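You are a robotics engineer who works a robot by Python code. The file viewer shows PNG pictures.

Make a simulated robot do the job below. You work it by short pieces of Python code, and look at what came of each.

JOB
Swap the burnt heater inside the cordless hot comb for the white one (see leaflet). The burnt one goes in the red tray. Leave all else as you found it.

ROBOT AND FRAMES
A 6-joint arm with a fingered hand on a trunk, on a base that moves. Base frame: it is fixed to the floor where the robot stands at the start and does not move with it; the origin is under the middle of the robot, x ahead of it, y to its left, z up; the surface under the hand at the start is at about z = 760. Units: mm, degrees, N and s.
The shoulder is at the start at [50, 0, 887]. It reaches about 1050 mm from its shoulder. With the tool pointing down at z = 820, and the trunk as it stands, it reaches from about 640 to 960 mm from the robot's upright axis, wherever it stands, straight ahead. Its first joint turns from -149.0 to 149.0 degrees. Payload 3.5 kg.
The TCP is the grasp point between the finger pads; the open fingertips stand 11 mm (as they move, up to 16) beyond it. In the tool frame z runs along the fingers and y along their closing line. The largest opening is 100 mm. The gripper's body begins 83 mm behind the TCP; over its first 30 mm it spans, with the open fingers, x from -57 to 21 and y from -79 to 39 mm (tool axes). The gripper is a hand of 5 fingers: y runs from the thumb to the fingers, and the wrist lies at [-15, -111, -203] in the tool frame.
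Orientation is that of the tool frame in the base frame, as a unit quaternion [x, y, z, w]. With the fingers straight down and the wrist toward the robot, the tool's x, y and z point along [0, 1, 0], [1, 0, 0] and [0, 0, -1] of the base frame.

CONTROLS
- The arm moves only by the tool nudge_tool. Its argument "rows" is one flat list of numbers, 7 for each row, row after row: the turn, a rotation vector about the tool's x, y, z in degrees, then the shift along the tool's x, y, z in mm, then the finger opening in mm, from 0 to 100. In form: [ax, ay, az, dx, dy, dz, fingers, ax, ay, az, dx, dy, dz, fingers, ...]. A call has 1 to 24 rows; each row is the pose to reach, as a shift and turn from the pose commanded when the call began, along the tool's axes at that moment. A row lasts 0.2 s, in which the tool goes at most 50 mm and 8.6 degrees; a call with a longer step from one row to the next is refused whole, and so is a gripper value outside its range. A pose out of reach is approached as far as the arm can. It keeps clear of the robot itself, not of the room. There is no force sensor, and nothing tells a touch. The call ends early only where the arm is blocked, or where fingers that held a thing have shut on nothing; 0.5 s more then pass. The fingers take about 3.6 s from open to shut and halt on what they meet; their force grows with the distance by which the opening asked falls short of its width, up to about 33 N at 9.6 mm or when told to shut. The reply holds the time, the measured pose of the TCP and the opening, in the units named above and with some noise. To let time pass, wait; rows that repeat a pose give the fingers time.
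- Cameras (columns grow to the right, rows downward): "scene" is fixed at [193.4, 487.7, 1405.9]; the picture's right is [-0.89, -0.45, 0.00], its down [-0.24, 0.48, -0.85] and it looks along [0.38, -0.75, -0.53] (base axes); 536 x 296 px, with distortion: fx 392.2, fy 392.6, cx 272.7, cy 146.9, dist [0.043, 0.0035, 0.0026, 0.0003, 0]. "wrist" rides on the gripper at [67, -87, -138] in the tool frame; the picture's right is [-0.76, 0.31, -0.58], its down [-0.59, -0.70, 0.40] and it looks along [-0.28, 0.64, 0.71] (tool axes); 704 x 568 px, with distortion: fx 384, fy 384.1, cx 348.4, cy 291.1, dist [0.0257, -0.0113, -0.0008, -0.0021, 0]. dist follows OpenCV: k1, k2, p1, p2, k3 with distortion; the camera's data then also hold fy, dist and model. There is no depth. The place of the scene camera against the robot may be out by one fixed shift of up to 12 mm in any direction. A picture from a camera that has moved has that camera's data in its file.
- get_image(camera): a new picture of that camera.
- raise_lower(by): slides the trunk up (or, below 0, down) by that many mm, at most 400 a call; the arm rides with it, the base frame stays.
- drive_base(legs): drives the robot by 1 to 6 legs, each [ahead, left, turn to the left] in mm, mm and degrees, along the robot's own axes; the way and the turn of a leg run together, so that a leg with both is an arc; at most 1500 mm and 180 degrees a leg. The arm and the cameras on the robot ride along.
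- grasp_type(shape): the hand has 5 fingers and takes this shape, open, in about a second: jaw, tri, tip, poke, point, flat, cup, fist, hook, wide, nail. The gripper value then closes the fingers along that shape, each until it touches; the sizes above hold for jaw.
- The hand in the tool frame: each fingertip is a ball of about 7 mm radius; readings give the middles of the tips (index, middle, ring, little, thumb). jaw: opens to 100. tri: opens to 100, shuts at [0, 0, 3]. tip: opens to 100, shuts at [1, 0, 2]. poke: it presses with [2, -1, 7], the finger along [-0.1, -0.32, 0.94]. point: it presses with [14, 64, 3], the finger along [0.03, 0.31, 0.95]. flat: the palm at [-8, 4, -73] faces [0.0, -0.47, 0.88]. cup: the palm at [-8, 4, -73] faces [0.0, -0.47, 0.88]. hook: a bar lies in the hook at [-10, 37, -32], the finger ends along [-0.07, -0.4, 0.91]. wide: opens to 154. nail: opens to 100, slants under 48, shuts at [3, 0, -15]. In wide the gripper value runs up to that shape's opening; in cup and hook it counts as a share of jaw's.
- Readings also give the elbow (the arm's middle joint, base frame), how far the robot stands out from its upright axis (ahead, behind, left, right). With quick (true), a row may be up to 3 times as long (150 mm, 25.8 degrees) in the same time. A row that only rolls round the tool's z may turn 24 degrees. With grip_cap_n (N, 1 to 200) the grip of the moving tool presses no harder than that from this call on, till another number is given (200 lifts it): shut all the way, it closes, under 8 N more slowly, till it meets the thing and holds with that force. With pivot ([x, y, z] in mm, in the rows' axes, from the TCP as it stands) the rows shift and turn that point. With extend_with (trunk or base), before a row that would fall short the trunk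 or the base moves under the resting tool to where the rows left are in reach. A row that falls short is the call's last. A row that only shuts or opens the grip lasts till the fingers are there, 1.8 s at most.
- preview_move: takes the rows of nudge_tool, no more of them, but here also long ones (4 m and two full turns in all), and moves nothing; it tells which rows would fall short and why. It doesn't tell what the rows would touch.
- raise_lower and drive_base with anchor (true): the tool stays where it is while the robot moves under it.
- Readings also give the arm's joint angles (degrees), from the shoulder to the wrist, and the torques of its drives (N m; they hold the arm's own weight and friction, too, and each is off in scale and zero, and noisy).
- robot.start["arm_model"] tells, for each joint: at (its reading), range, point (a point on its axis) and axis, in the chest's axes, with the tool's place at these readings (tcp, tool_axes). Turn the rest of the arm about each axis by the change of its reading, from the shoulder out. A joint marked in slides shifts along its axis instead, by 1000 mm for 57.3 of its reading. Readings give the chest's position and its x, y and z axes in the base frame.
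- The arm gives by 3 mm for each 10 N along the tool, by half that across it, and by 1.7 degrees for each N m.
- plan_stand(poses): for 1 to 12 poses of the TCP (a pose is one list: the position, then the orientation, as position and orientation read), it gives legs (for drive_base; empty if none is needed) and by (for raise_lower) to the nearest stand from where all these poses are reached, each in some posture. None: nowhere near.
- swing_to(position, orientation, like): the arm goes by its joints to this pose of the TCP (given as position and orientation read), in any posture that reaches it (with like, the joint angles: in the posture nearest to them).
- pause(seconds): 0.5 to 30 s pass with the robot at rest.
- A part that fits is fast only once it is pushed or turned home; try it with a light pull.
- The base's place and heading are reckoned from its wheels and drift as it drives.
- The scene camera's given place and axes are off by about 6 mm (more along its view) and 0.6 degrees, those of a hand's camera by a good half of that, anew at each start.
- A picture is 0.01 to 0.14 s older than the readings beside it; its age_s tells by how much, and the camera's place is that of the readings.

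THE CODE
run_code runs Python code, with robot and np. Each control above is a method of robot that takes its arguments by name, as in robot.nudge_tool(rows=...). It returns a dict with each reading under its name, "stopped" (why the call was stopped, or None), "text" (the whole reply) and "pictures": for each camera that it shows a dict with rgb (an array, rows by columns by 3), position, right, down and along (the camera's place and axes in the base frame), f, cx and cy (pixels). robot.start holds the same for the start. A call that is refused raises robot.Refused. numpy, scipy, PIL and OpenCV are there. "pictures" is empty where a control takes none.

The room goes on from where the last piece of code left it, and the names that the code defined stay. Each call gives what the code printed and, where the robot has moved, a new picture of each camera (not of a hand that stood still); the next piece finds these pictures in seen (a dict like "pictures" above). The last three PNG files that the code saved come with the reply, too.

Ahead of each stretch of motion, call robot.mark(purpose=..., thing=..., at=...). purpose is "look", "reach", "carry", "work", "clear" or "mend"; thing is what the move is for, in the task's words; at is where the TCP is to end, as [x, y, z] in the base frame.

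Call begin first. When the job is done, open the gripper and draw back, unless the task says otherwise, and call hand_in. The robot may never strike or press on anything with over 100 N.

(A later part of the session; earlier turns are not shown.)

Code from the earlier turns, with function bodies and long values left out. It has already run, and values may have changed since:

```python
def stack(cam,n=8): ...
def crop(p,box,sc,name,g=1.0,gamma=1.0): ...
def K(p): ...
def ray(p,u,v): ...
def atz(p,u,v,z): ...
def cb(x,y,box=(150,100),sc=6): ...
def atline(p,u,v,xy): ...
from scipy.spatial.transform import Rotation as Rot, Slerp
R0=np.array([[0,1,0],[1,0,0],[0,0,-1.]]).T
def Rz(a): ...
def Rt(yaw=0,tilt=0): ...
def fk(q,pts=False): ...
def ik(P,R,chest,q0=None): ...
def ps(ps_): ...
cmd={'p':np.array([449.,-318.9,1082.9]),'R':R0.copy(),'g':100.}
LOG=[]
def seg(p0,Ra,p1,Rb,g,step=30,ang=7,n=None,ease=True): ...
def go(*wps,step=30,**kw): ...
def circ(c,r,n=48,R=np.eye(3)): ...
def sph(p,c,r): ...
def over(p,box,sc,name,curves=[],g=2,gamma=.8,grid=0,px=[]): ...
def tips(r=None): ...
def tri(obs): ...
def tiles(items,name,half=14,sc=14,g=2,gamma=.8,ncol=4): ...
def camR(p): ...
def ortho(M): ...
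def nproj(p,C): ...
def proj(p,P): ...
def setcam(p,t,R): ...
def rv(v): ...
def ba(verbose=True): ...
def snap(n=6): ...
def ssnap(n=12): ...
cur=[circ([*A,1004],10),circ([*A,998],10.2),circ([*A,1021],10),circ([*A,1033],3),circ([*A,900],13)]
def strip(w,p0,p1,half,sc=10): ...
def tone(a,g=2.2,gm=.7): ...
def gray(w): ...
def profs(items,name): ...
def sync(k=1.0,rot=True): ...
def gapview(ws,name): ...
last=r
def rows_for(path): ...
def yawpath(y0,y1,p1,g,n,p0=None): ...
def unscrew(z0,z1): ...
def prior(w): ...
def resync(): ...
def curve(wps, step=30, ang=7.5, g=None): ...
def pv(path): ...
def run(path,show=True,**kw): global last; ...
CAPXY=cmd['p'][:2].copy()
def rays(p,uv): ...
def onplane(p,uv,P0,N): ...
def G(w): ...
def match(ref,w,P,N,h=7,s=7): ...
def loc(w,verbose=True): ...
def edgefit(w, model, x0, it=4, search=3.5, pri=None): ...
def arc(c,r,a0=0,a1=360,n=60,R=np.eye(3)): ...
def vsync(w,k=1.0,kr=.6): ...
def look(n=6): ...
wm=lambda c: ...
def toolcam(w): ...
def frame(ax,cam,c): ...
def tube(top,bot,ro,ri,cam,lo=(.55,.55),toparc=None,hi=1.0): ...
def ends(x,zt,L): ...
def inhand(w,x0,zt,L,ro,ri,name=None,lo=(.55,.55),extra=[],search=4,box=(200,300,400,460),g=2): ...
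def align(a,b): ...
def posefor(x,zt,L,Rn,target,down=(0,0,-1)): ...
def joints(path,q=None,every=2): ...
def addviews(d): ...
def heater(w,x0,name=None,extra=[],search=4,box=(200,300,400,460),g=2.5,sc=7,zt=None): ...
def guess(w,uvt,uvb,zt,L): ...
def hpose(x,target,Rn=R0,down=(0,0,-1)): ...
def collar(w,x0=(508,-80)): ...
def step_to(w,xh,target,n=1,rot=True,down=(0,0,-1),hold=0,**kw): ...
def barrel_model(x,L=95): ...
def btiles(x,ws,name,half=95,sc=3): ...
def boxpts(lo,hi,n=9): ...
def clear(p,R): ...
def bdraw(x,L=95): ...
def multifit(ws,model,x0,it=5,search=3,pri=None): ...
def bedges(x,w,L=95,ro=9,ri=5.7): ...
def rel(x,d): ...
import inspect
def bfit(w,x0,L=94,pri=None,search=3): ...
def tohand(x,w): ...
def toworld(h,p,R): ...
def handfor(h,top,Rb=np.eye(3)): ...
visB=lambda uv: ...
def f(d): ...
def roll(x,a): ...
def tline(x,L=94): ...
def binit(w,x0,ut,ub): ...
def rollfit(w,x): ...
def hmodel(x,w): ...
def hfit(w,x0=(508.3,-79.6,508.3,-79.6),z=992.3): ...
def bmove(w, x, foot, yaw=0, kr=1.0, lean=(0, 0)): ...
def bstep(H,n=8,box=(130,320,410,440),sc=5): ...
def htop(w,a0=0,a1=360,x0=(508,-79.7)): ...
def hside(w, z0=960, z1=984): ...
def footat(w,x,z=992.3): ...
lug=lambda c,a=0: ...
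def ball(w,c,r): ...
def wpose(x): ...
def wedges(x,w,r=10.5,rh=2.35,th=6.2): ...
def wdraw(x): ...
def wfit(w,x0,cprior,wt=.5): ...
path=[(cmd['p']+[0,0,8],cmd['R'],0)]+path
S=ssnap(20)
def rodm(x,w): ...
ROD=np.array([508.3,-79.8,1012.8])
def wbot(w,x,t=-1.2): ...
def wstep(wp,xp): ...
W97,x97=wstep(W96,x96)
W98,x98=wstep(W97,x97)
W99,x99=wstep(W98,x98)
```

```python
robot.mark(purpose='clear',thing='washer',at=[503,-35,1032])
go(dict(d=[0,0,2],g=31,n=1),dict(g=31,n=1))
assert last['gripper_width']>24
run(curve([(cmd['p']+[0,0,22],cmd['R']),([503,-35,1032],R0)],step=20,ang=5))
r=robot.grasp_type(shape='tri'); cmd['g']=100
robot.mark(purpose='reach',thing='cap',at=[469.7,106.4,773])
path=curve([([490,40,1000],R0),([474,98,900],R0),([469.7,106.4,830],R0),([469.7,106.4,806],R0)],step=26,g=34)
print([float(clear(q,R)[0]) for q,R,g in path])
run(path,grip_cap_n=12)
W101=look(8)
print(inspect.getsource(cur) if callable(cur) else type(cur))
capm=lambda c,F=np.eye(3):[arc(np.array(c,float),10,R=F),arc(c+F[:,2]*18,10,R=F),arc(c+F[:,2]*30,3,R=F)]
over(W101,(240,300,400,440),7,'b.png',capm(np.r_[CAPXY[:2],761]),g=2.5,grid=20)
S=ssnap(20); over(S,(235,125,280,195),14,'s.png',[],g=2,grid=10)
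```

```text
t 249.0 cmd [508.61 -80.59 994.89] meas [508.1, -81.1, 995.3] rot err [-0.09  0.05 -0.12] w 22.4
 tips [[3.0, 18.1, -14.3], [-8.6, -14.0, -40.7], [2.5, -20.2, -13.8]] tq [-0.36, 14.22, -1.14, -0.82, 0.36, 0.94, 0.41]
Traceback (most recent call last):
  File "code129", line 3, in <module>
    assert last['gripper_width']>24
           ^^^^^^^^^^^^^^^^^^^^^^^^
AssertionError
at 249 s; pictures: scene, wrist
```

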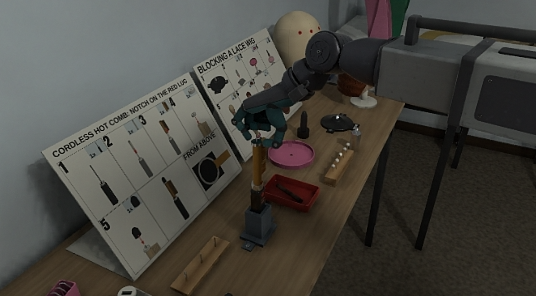

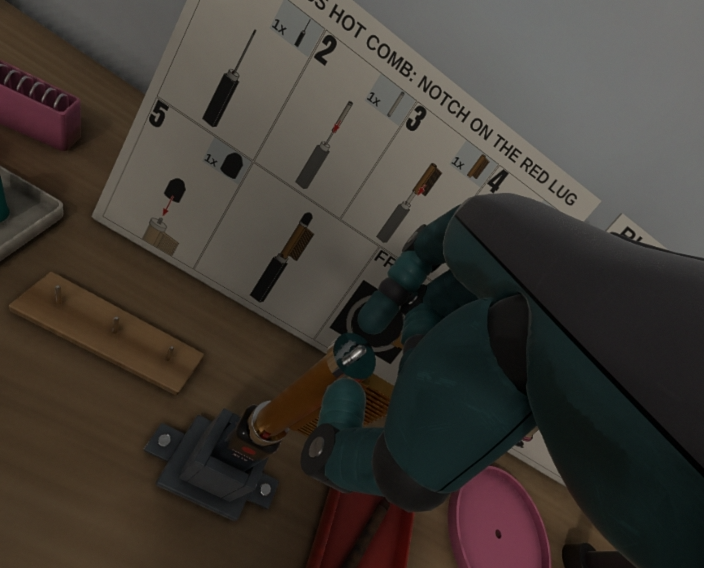

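```python
run(curve([(cmd['p']+[0,0,22],cmd['R']),([503,-35,1032],R0)],step=20,ang=5))
r=robot.grasp_type(shape='tri'); cmd['g']=100
robot.mark(purpose='reach',thing='cap',at=[469.7,106.4,773])
path=curve([([490,40,1000],R0),([474,98,900],R0),([469.7,106.4,830],R0),([469.7,106.4,806],R0)],step=26,g=34)
print([float(clear(q,R)[0]) for q,R,g in path])
assert min(clear(q,R)[0] for q,R,g in path)>3
run(path,grip_cap_n=12)
W101=look(8)
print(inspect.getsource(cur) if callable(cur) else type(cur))
capm=lambda c,F=np.eye(3):[arc(np.array(c,float),10,R=F),arc(c+F[:,2]*18,10,R=F),arc(c+F[:,2]*30,3,R=F)]
over(W101,(240,300,400,440),7,'b.png',capm(np.r_[CAPXY[:2],761]),g=2.5,grid=20)
S=ssnap(20); over(S,(235,125,280,195),14,'s.png',[],g=2,grid=10)
```

```text
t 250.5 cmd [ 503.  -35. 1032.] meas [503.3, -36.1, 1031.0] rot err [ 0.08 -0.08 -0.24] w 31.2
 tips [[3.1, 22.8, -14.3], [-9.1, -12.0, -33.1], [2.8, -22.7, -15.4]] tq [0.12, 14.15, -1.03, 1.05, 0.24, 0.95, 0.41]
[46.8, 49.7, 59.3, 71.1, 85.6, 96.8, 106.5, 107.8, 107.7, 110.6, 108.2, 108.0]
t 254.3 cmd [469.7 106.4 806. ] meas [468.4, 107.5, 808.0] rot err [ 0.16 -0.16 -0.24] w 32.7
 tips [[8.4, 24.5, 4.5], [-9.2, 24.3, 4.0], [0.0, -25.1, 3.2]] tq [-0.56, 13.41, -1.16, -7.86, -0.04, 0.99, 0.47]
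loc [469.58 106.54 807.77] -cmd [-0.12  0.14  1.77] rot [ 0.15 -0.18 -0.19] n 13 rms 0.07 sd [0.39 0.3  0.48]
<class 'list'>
at 254 s; pictures: scene, wrist, b.png, s.png
```

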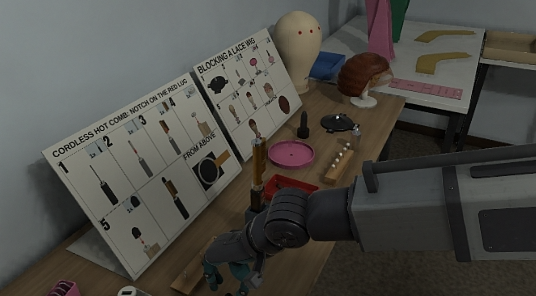

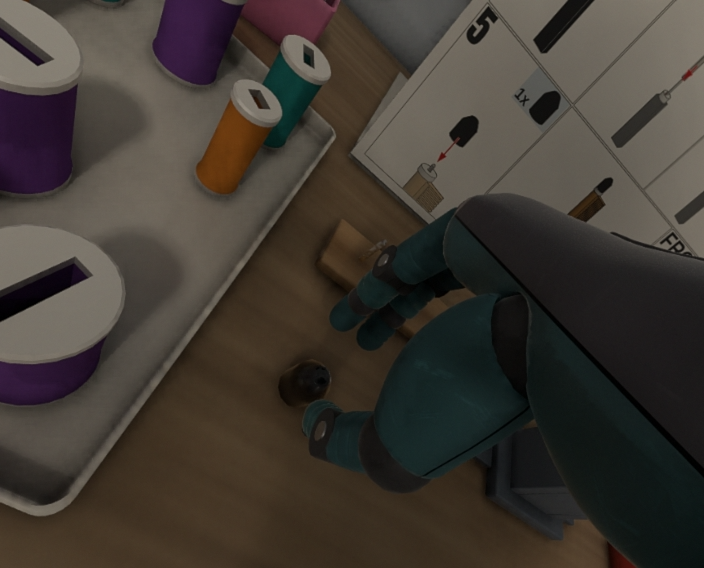

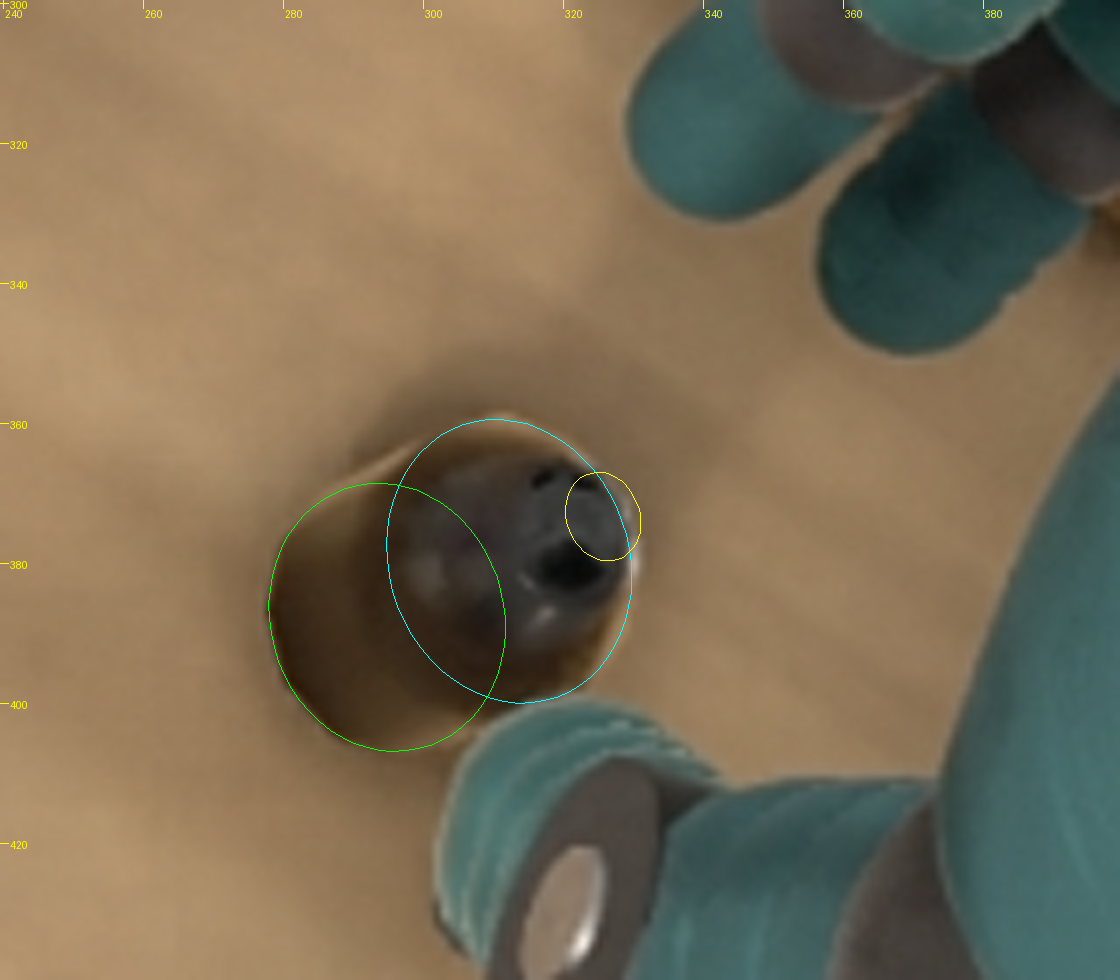

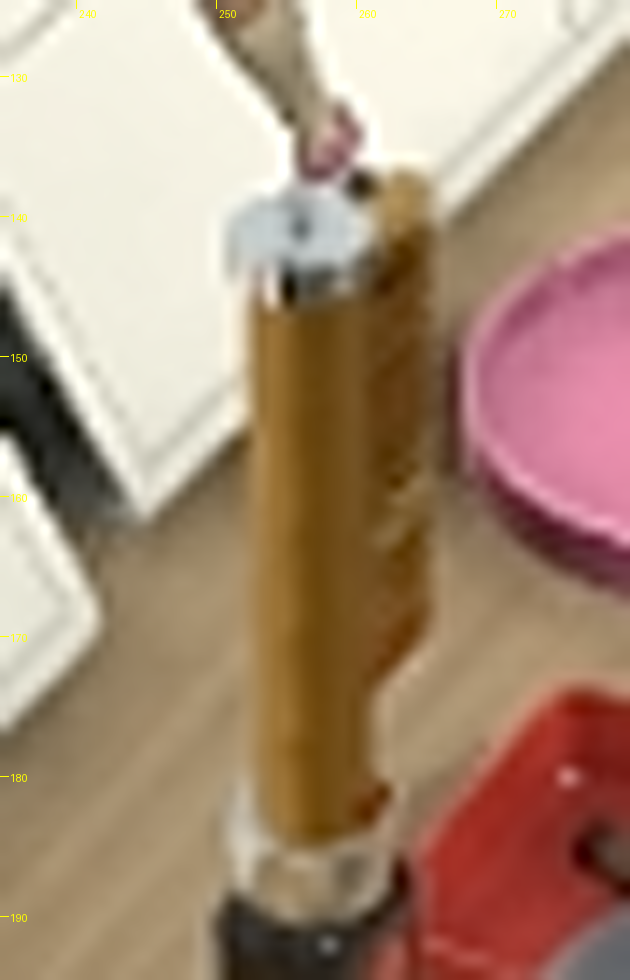

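```python
def cedges(x,w):
    c,F=wpose(x); t=tube(c+F[:,2]*18,c,10,10,w['position'],lo=(.1,.1),hi=.95); return [t[1],t[2],t[3]]
xc,e=multifit([W101],lambda x,w:cedges(np.r_[x,761,0,0],w)[:1],CAPXY[:2],search=2); print(xc,e)
p,R=W101['tool']
go(dict(d=np.r_[xc,775.2]-p+[0,0,.6],g=30,R=rv([-.15,.15,0])@cmd['R'],n=4))
W102=look(8); p,R=W102['tool']
xc,e=multifit([W102],lambda x,w:[arc(np.r_[x,761],10,60,170,30)],xc,search=2); print(xc,e)
d=np.r_[xc,775]-p; print(d)
go(dict(d=np.clip(d*.7,-1.5,1.5),g=22,n=1),dict(g=0,n=2),grip_cap_n=12)
W103=look(8)
xc2,e=multifit([W103],lambda x,w:[arc(np.r_[x,761],10,60,150,30)],xc,search=3); print(xc2,e)
over(W103,(290,300,400,420),8,'b.png',capm(np.r_[xc,761]),g=2.5,grid=20)
```

```text
[469.45 106.63] 0.26775271073049717
t 255.4 cmd [469.57 106.49 774.03] meas [468.8, 108.3, 774.0] rot err [-0.01  0.17 -0.16] w 29.5
 tips [[9.1, 21.4, 3.2], [-9.6, 21.7, 4.2], [-0.2, -22.9, 3.5]] tq [-0.51, 13.18, -0.98, -9.56, -0.01, 1.04, 0.44]
loc [469.71 106.8  774.42] -cmd [0.14 0.31 0.39] rot [ 0.06  0.03 -0.13] n 8 rms 0.11 sd [0.56 0.37 0.56]
[469.15 106.76] 0.19998987849178176
[-0.55 -0.04  0.58]
t 257.7 cmd [469.18 106.46 774.44] meas [469.6, 107.1, 773.8] rot err [ 0.07  0.09 -0.16] w 16.6
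 tips [[8.4, 13.6, 3.3], [-9.3, 14.1, 3.7], [0.3, -14.7, 2.2]] tq [-0.22, 13.64, -1.27, -9.23, 0.03, 0.97, 0.42]
loc [469.74 106.69 773.7 ] -cmd [ 0.57  0.23 -0.74] rot [ 0.05  0.08 -0.12] n 8 rms 0.09 sd [0.55 0.36 0.55]
[470.19 106.12] 0.19192338424091324
at 258 s; pictures: scene, wrist, b.png
```

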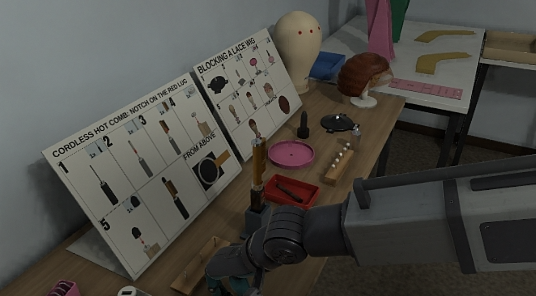

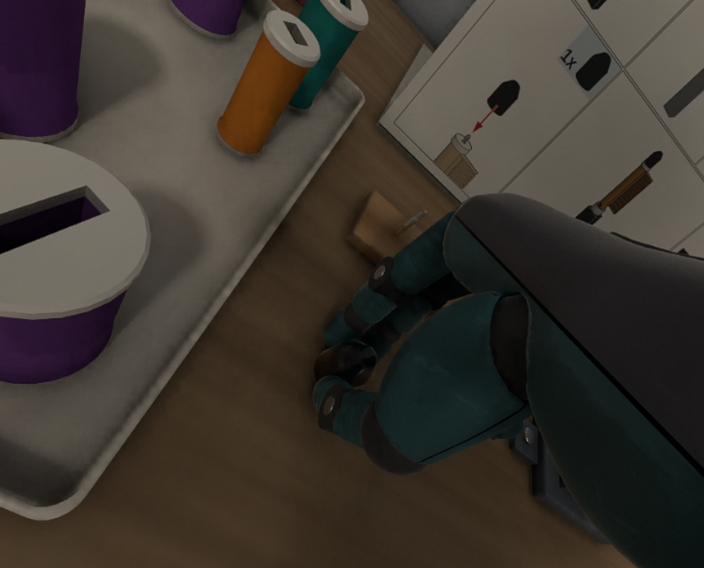

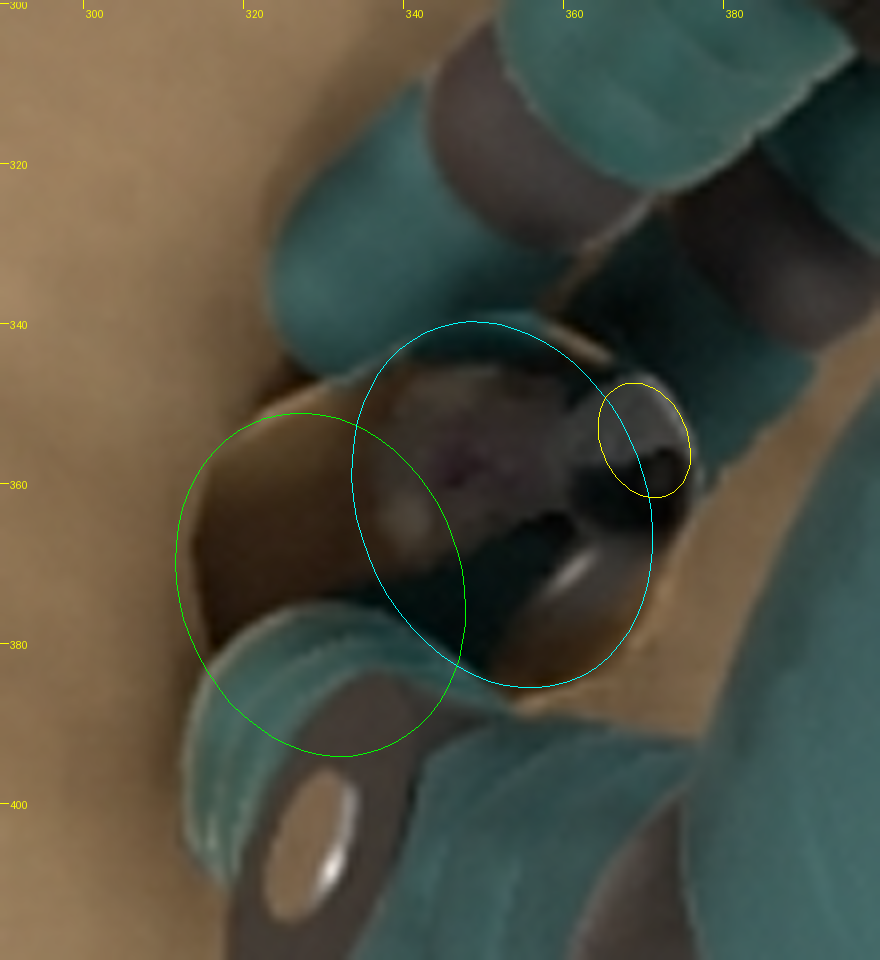

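```python
p,R=W103['tool']; CC=R.T@(np.r_[xc2,761]-p); print(CC)
pC=ROD+[0,0,18]-R0@CC
robot.mark(purpose='carry',thing='cap',at=[507.9,-79.3,1021.5])
path=curve([([470,105,800],cmd['R']),([485,55,960],R0),([495,10,1035],R0),([504,-45,1046],R0),(pC,R0)],step=26,g=0)
path=[(cmd['p']+[0,0,8],cmd['R'],0)]+path; path[-1:]=[((path[-2][0]*.3+pC*.7),R0,0),(pC,R0,0)]
print([(int(q[2]),float(clear(q,R)[0])) for q,R,g in path])
assert min(clear(q,R)[0] for q,R,g in path)>12
run(path)
W104=look(12); p,R=W104['tool']
over(W104,(280,300,400,420),8,'b.png',capm(p+R@CC)+[np.array([ROD]),arc(np.r_[ROD[:2],1005.2],10.5)],g=2.5,grid=20)
S=ssnap(20); over(S,(235,105,280,155),18,'s.png',capm(p+R@CC)+[np.array([ROD])],g=2,grid=10)
```

```text
[-0.55  0.5  12.7 ]
[(782, 108.3), (799, 106.9), (823, 103.7), (847, 101.3), (871, 95.3), (895, 90.5), (919, 88.6), (942, 79.4), (964, 73.2), (989, 63.4), (1014, 60.9), (1031, 62.9), (1039, 54.8), (1044, 34.4), (1045, 22.0), (1044, 20.2), (1043, 19.5)]
t 261.6 cmd [ 507.8   -79.25 1043.5 ] meas [508.4, -77.5, 1045.0] rot err [0.   0.16 0.  ] w 15.2
 tips [[8.4, 13.6, 3.3], [-9.2, 14.1, 3.3], [0.3, -14.7, 2.2]] tq [-0.2, 14.65, -1.06, 1.39, 0.17, 0.91, 0.42]
loc [ 508.99  -78.05 1044.07] -cmd [1.19 1.2  0.58] rot [-0.03  0.29 -0.16] n 43 rms 0.06 sd [0.21 0.18 0.21]
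at 262 s; pictures: scene, wrist, b.png, s.png
```

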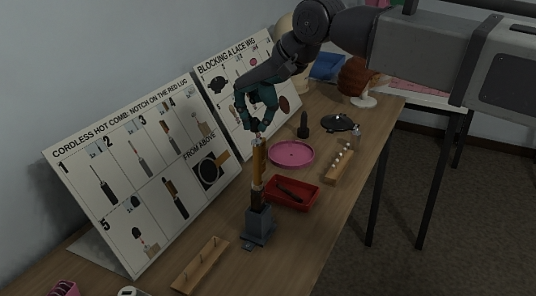

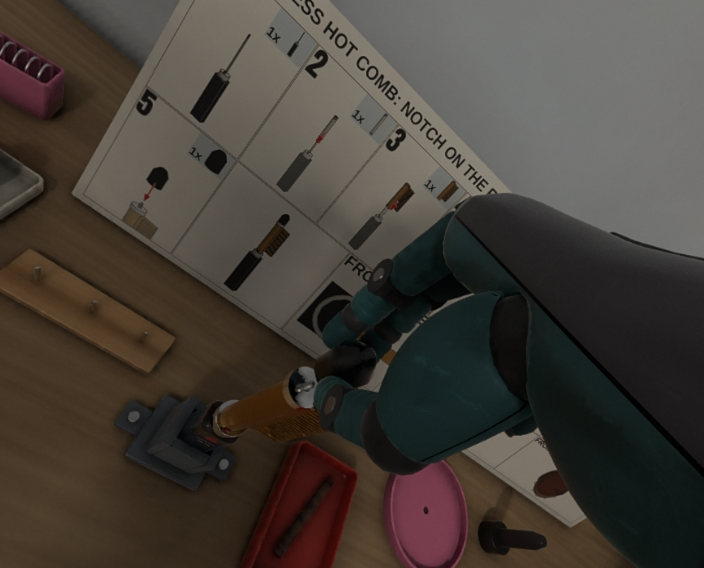

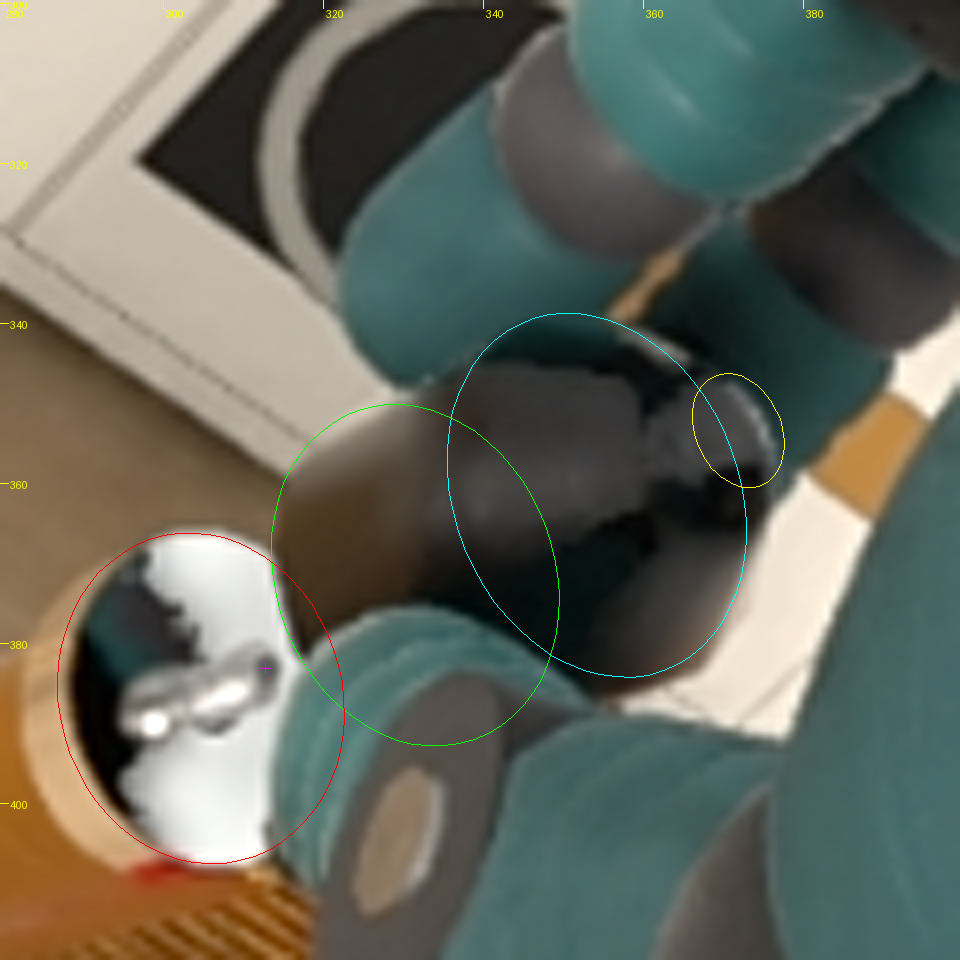

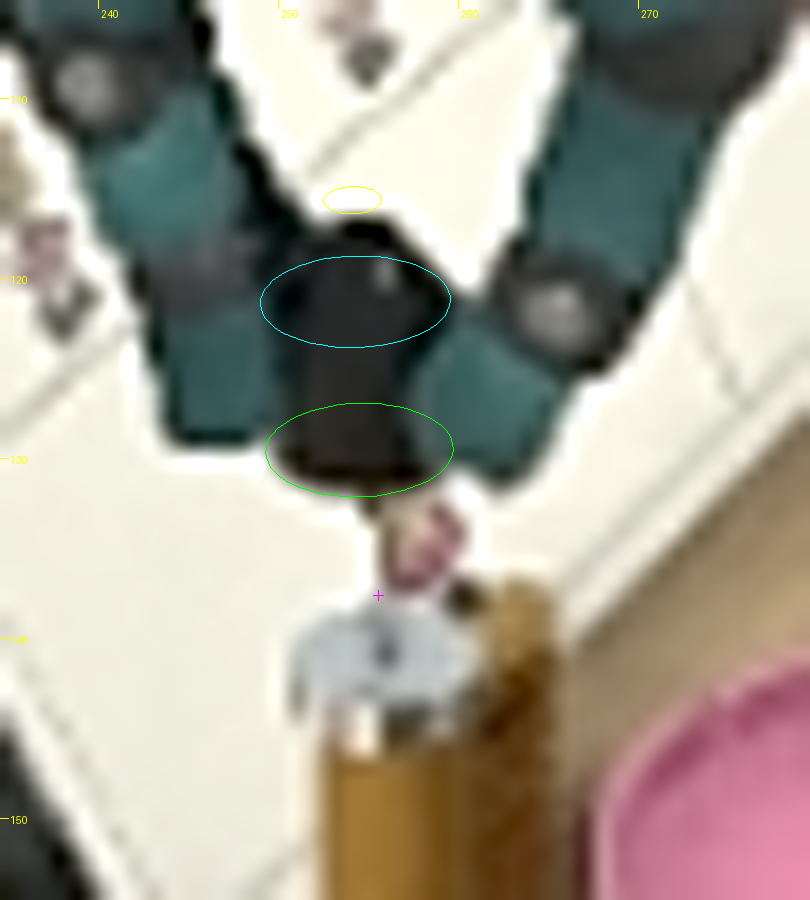

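```python
p,R=W104['tool']; b=p+R@CC; d=ROD+[0,0,2.2]-b; d[:2]*=.8
go(dict(d=d,n=4))
def cstep(name='b.png'):
    w=look(8); p,R=w['tool']; print('cap bottom',p+R@CC)
    over(w,(290,320,390,410),9,name,capm(p+R@CC)+[np.array([ROD]),arc(np.r_[ROD[:2],1005.2],10.5)],g=2.5,grid=20); return w
W105=cstep()
```

```text
t 262.6 cmd [ 506.9   -80.2  1027.12] meas [508.4, -78.6, 1027.4] rot err [-0.16  0.32  0.  ] w 15.2
 tips [[8.4, 13.6, 3.3], [-9.2, 14.1, 3.3], [0.3, -14.7, 2.2]] tq [-0.42, 14.26, -0.94, 0.92, 0.24, 1.01, 0.42]
loc [ 507.54  -79.77 1027.49] -cmd [0.64 0.43 0.37] rot [-0.11  0.31 -0.16] n 42 rms 0.07 sd [0.18 0.18 0.21]
cap bottom [ 507.98  -80.35 1014.79]
at 263 s; pictures: scene, wrist, b.png
```

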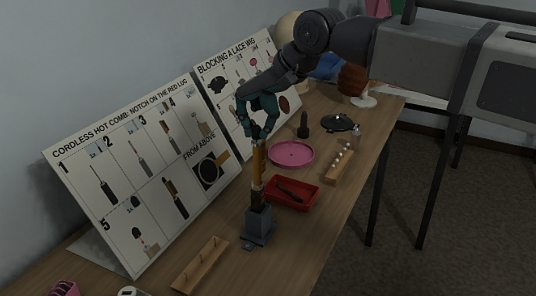

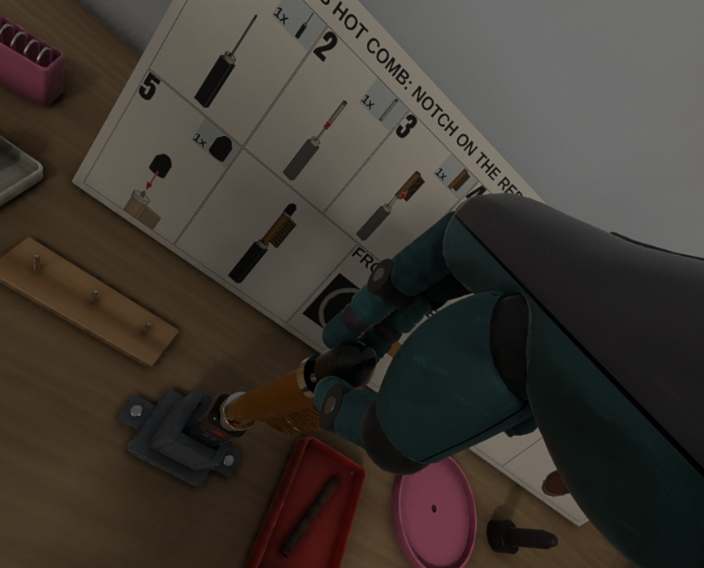

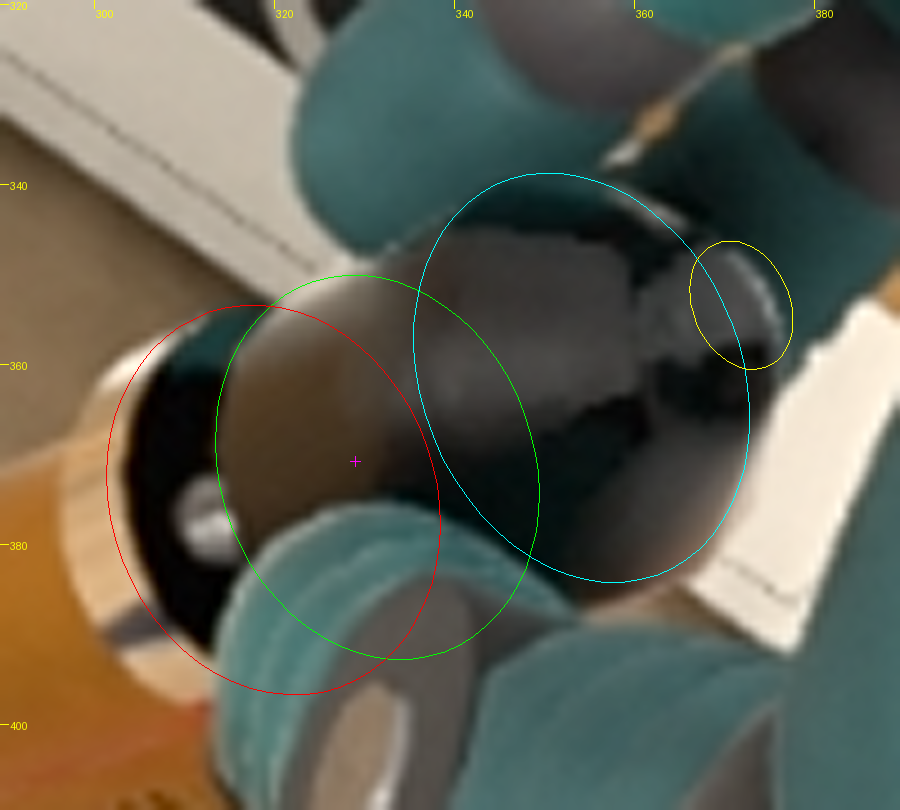

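```python
go(dict(d=[.4,.35,-.8],n=1),dict(d=[0,0,-3],n=2))
W106=cstep()
```

```text
t 263.4 cmd [ 507.3   -79.85 1023.32] meas [508.2, -79.1, 1024.1] rot err [-0.08  0.24 -0.16] w 15.2
 tips [[8.4, 13.6, 3.3], [-9.2, 14.1, 3.3], [0.3, -14.7, 2.2]] tq [-0.05, 14.14, -1.03, 0.41, 0.28, 1.04, 0.43]
loc [ 507.85  -79.3  1024.21] -cmd [0.55 0.55 0.89] rot [-0.12  0.26 -0.17] n 43 rms 0.06 sd [0.17 0.16 0.21]
cap bottom [ 508.29  -79.88 1011.51]
at 263 s; pictures: scene, wrist, b.png
```

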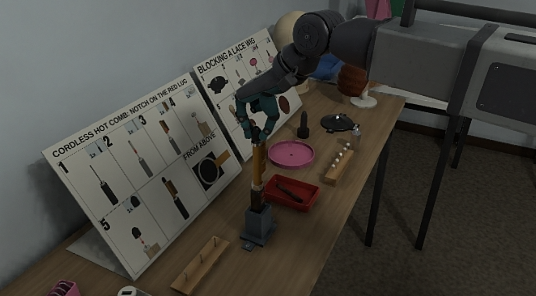

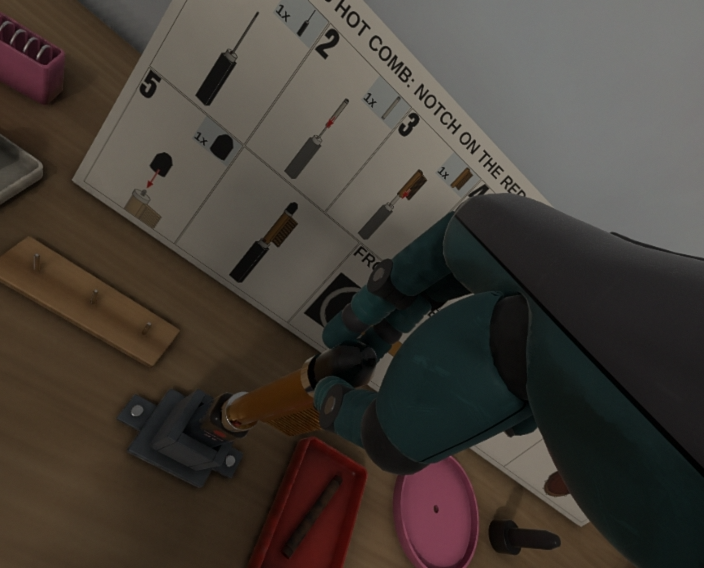

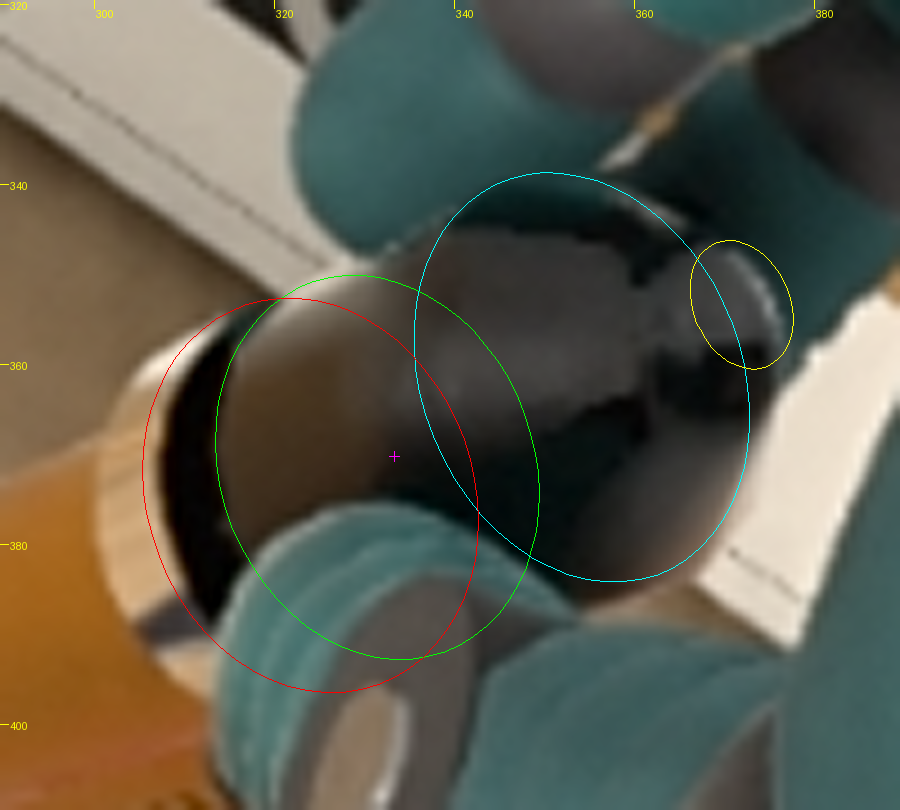

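```python
go(dict(d=[0,0,-3.6],n=3))
W107=cstep()
for L_ in LOG:
    r=L_[2]
    if 20<r['t']<118: print(r['t'],L_[0].round(1),round(np.degrees(Rot.from_matrix(L_[1]@R0.T).as_rotvec())[2]),r['position'],r['gripper_width'],r['joint torques'][3:])
```

```text
t 264.3 cmd [ 507.3   -79.85 1019.72] meas [507.6, -80.0, 1021.1] rot err [-0.08  0.08 -0.32] w 14.1
 tips [[8.4, 13.6, 3.3], [-10.2, 13.0, 3.8], [-1.6, -13.4, 2.8]] tq [0.02, 12.64, -1.02, 0.52, 0.1, 0.57, 0.37]
loc [ 507.77  -79.33 1021.27] -cmd [0.47 0.53 1.55] rot [-0.14  0.16 -0.19] n 43 rms 0.06 sd [0.17 0.16 0.21]
cap bottom [ 508.23  -79.91 1008.57]
20.3 [ 507.3  -79.2 1020. ] 50 [507.0, -79.5, 1018.9] 11.8 [11.73, 0.97, 0.72, 0.53]
24.5 [ 507.3  -79.2 1018. ] -88 [506.6, -81.3, 1017.1] 32.8 [10.33, -0.43, 0.47, 0.4]
26.4 [ 507.8  -77.9 1017. ] -88 [507.1, -78.7, 1016.8] 12.2 [10.55, -0.5, 0.42, 0.42]
29.2 [ 507.6  -78.6 1021. ] 50 [508.5, -77.9, 1018.0] 11.2 [11.17, 0.94, 0.78, 0.46]
32.7 [ 507.6  -78.6 1021. ] -88 [506.7, -79.8, 1021.0] 31.1 [10.03, -0.49, 0.32, 0.39]
34.3 [ 507.6  -79.2 1017. ] -88 [506.8, -78.3, 1015.6] 12.0 [10.55, -0.42, 0.32, 0.42]
37.2 [ 507.6  -79.2 1020.5] 50 [509.7, -78.9, 1019.6] 12.7 [12.06, 0.83, 0.91, 0.5]
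40.8 [ 507.8  -79.  1018.5] -88 [507.6, -77.9, 1017.9] 33.5 [9.43, -0.49, 0.31, 0.39]
42.7 [ 507.8  -79.  1018.5] -88 [508.8, -78.4, 1017.1] 15.8 [10.79, -0.51, 0.44, 0.44]
45.6 [ 507.8  -79.  1022.5] 50 [508.6, -79.7, 1019.3] 12.2 [12.28, 0.94, 0.76, 0.48]
49.1 [ 507.8  -79.  1019. ] -88 [506.9, -79.0, 1016.8] 33.8 [10.35, -0.5, 0.35, 0.42]
51.0 [ 507.8  -79.  1019. ] -88 [506.5, -79.5, 1016.6] 15.1 [10.77, -0.53, 0.5, 0.46]
54.1 [ 507.8  -79.  1023. ] 50 [507.9, -80.0, 1021.3] 13.1 [11.07, 0.8, 0.65, 0.47]
57.5 [ 507.8  -79.  1019.5] -88 [508.0, -78.5, 1018.7] 33.8 [8.86, -0.48, 0.4, 0.42]
59.4 [ 507.8  -79.  1019.5] -88 [507.9, -79.2, 1018.3] 14.0 [10.44, -0.49, 0.52, 0.45]
62.4 [ 507.8  -79.  1023.5] 50 [507.6, -81.5, 1022.4] 12.7 [11.33, 0.92, 0.74, 0.49]
65.8 [ 507.8  -79.  1019.7] -88 [508.4, -79.8, 1018.5] 35.2 [9.16, -0.47, 0.42, 0.41]
67.9 [ 507.8  -79.  1019.7] -88 [508.0, -79.9, 1018.7] 16.8 [10.42, -0.48, 0.43, 0.43]
70.8 [ 507.8  -79.  1023.7] 50 [508.1, -82.3, 1019.9] 11.6 [11.0, 0.83, 0.66, 0.44]
74.3 [ 507.7  -78.2 1020. ] -88 [508.1, -79.1, 1019.3] 31.1 [9.97, -0.48, 0.33, 0.42]
75.8 [ 507.7  -78.2 1020. ] -88 [507.6, -79.3, 1018.0] 14.1 [10.33, -0.56, 0.45, 0.44]
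78.7 [ 507.7  -78.2 1024. ] 50 [507.3, -79.0, 1020.9] 10.6 [11.87, 0.95, 0.76, 0.49]
82.0 [ 507.7  -78.2 1040. ] -70 [506.8, -79.4, 1037.9] 38.5 [11.27, -0.45, 0.61, 0.4]
89.2 [ 507.6  -79.2 1019. ] -125 [508.4, -79.0, 1019.3] 31.4 [0.76, -0.44, -0.2, 0.49]
91.4 [ 507.6  -79.2 1019. ] -125 [508.9, -78.8, 1018.9] 11.4 [0.17, -0.53, -0.45, 0.42]
95.5 [ 507.6  -79.2 1023. ] 105 [508.2, -80.0, 1022.9] 10.5 [0.82, 0.96, -0.59, 0.48]
100.1 [ 507.6  -79.2 1019.3] -125 [507.9, -79.9, 1018.6] 31.9 [0.77, -0.41, -0.4, 0.38]
105.3 [ 507.6  -79.2 1023.3] 105 [508.4, -79.9, 1022.3] 13.2 [0.19, 0.88, -0.63, 0.5]
110.0 [ 507.6  -79.2 1019.8] -125 [507.0, -79.3, 1019.7] 33.0 [0.19, -0.42, -0.31, 0.4]
115.3 [ 507.6  -79.2 1024. ] 105 [507.5, -79.8, 1024.2] 12.7 [0.61, 0.72, -0.35, 0.46]
116.3 [ 507.6  -79.2 1062. ] 70 [507.8, -80.4, 1041.9] 12.3 [1.34, 0.63, -0.12, 0.42]
at 264 s; pictures: scene, wrist, b.png
```

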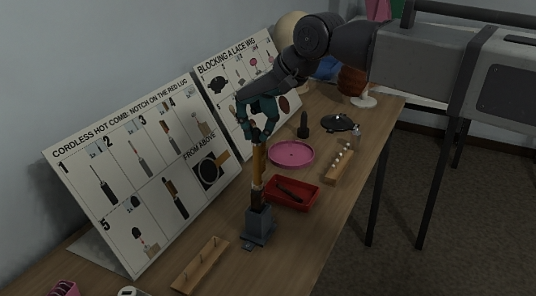

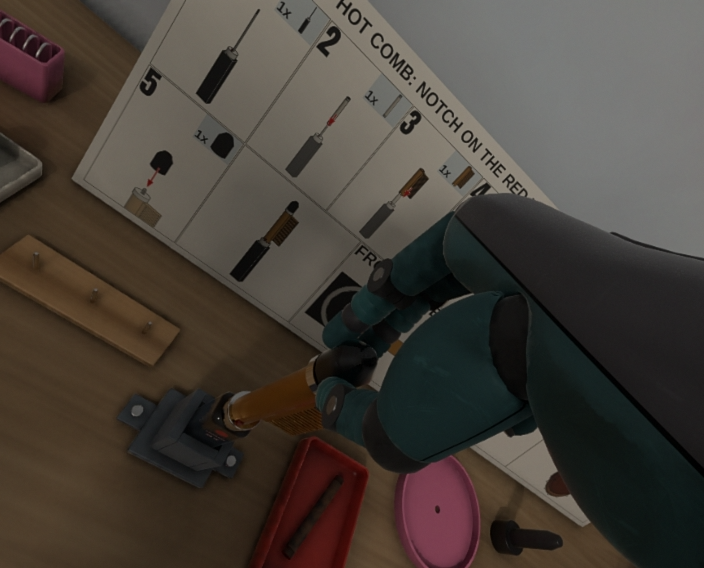

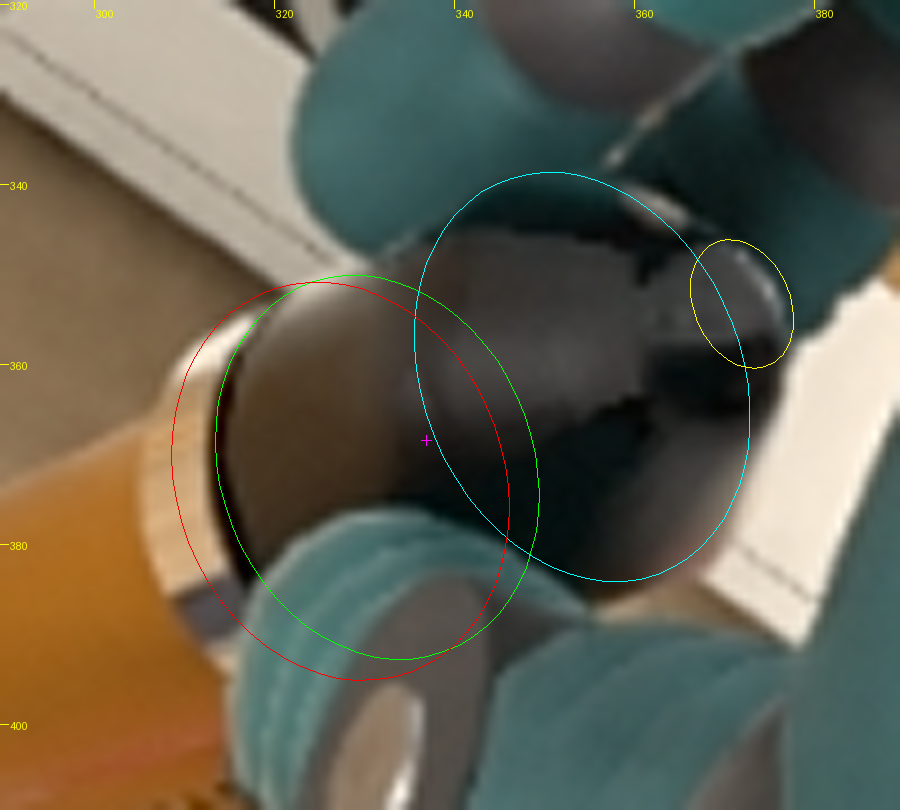

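```python
robot.mark(purpose='work',thing='cap',at=[507.9,-79.6,1017.5])
run(yawpath(0,-125,[507.9,-79.6,1019.9],0,10))
W108=look(8); p,R=W108['tool']
over(W108,(290,320,390,410),9,'b.png',[arc(np.r_[ROD[:2],1005.2],10.5)],g=2.5,grid=20)
S=ssnap(20); over(S,(225,105,295,205),9,'s.png',[],g=2,grid=10)
```

```text
t 266.8 cmd [ 507.9  -79.6 1019.9] meas [507.8, -78.7, 1020.7] rot err [-0.22  0.07  0.2 ] w 14.6
 tips [[8.4, 13.6, 3.3], [-10.2, 13.0, 3.8], [-1.3, -12.4, 2.0]] tq [0.51, 16.91, -1.03, 0.22, -0.39, -0.32, 0.49]
loc [ 508.04  -79.99 1021.1 ] -cmd [ 0.14 -0.39  1.2 ] rot [-0.39  0.01  0.19] n 3 rms 0.07 sd [0.62 0.58 0.69]
at 267 s; pictures: scene, wrist, b.png, s.png
```

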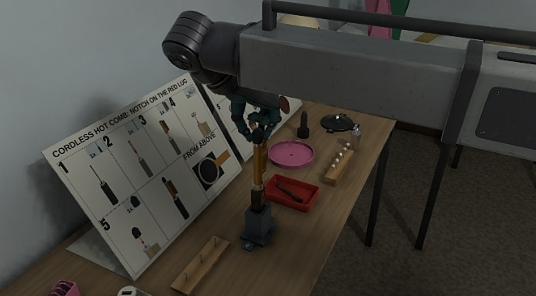

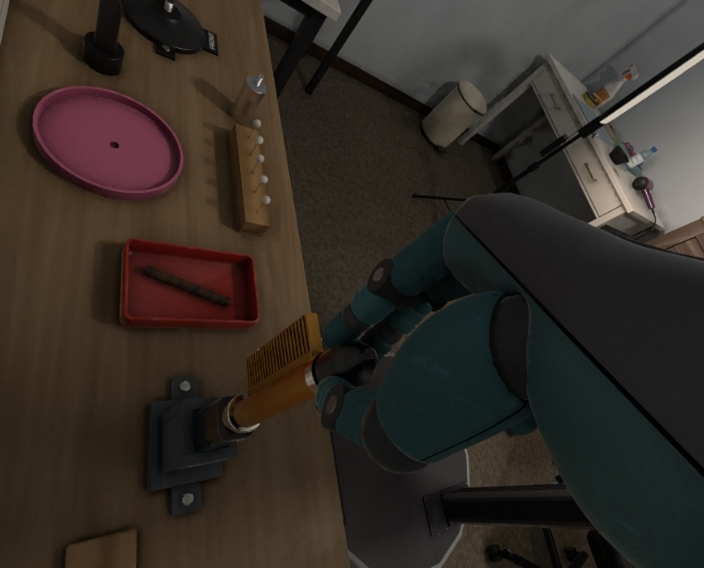

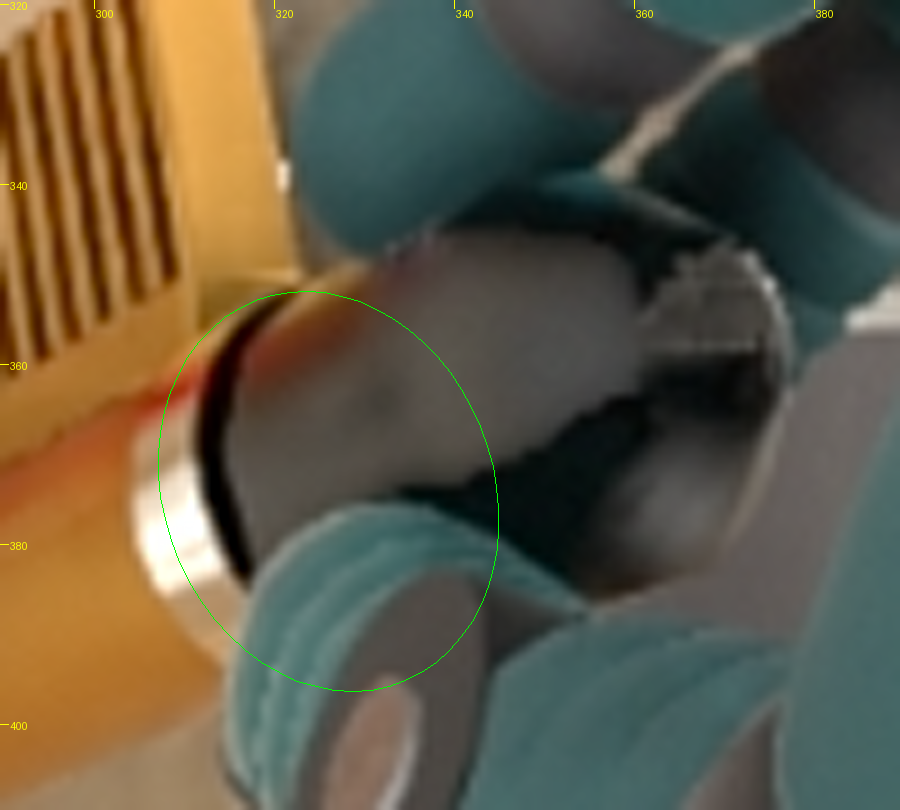

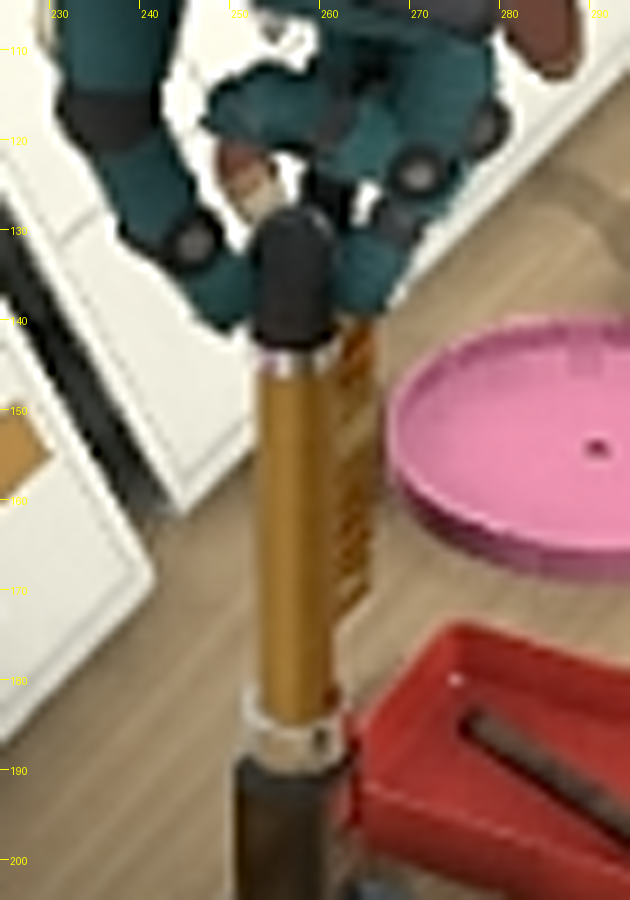

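```python
AXC=np.array([507.9,-79.5])
def stroke(z=1019.6,cap=12,y1=-125,n=14):
    go(dict(g=32,n=1))
    run(yawpath(-125,105,np.r_[AXC,z],32,12),show=False)
    go(dict(g=0,n=2),grip_cap_n=cap)
    run(yawpath(105,y1,np.r_[AXC,z-1.0],0,n))
stroke()
W109=look(8)
over(W109,(290,320,390,410),9,'b.png',[],g=2.5,grid=20)
S=ssnap(20); over(S,(225,105,295,205),9,'s.png',[],g=2,grid=10)
```

```text
t 268.5 cmd [ 507.9  -79.6 1019.9] meas [508.3, -78.9, 1020.6] rot err [-0.07  0.14 -0.02] w 33.0
 tips [[9.3, 23.2, 3.8], [-8.6, 23.2, 4.9], [-0.7, -23.5, 2.2]] tq [-0.45, 16.94, -0.99, 0.32, -0.38, -0.32, 0.44]
t 274.3 cmd [ 507.9  -79.5 1019.6] meas [508.4, -77.9, 1019.5] rot err [-0.11 -0.01 -0.18] w 12.1
 tips [[8.8, 10.0, 3.1], [-8.7, 10.6, 3.9], [0.6, -17.4, 2.8]] tq [-0.34, 17.41, -1.07, 0.21, 0.65, -0.24, 0.46]
t 277.5 cmd [ 507.9  -79.5 1018.6] meas [509.6, -79.0, 1018.4] rot err [-0.03 -0.11  0.34] w 13.8
 tips [[8.8, 10.0, 3.1], [-8.5, 10.2, 3.2], [-0.8, -17.4, 1.9]] tq [-0.84, 15.8, -1.04, -0.56, -0.15, -0.09, 0.42]
loc [ 509.07  -79.45 1019.37] -cmd [1.17 0.05 0.77] rot [-0.1  -0.12  1.53] n 3 rms 0.10 sd [0.71 0.5  0.63]
at 277 s; pictures: scene, wrist, b.png, s.png
```

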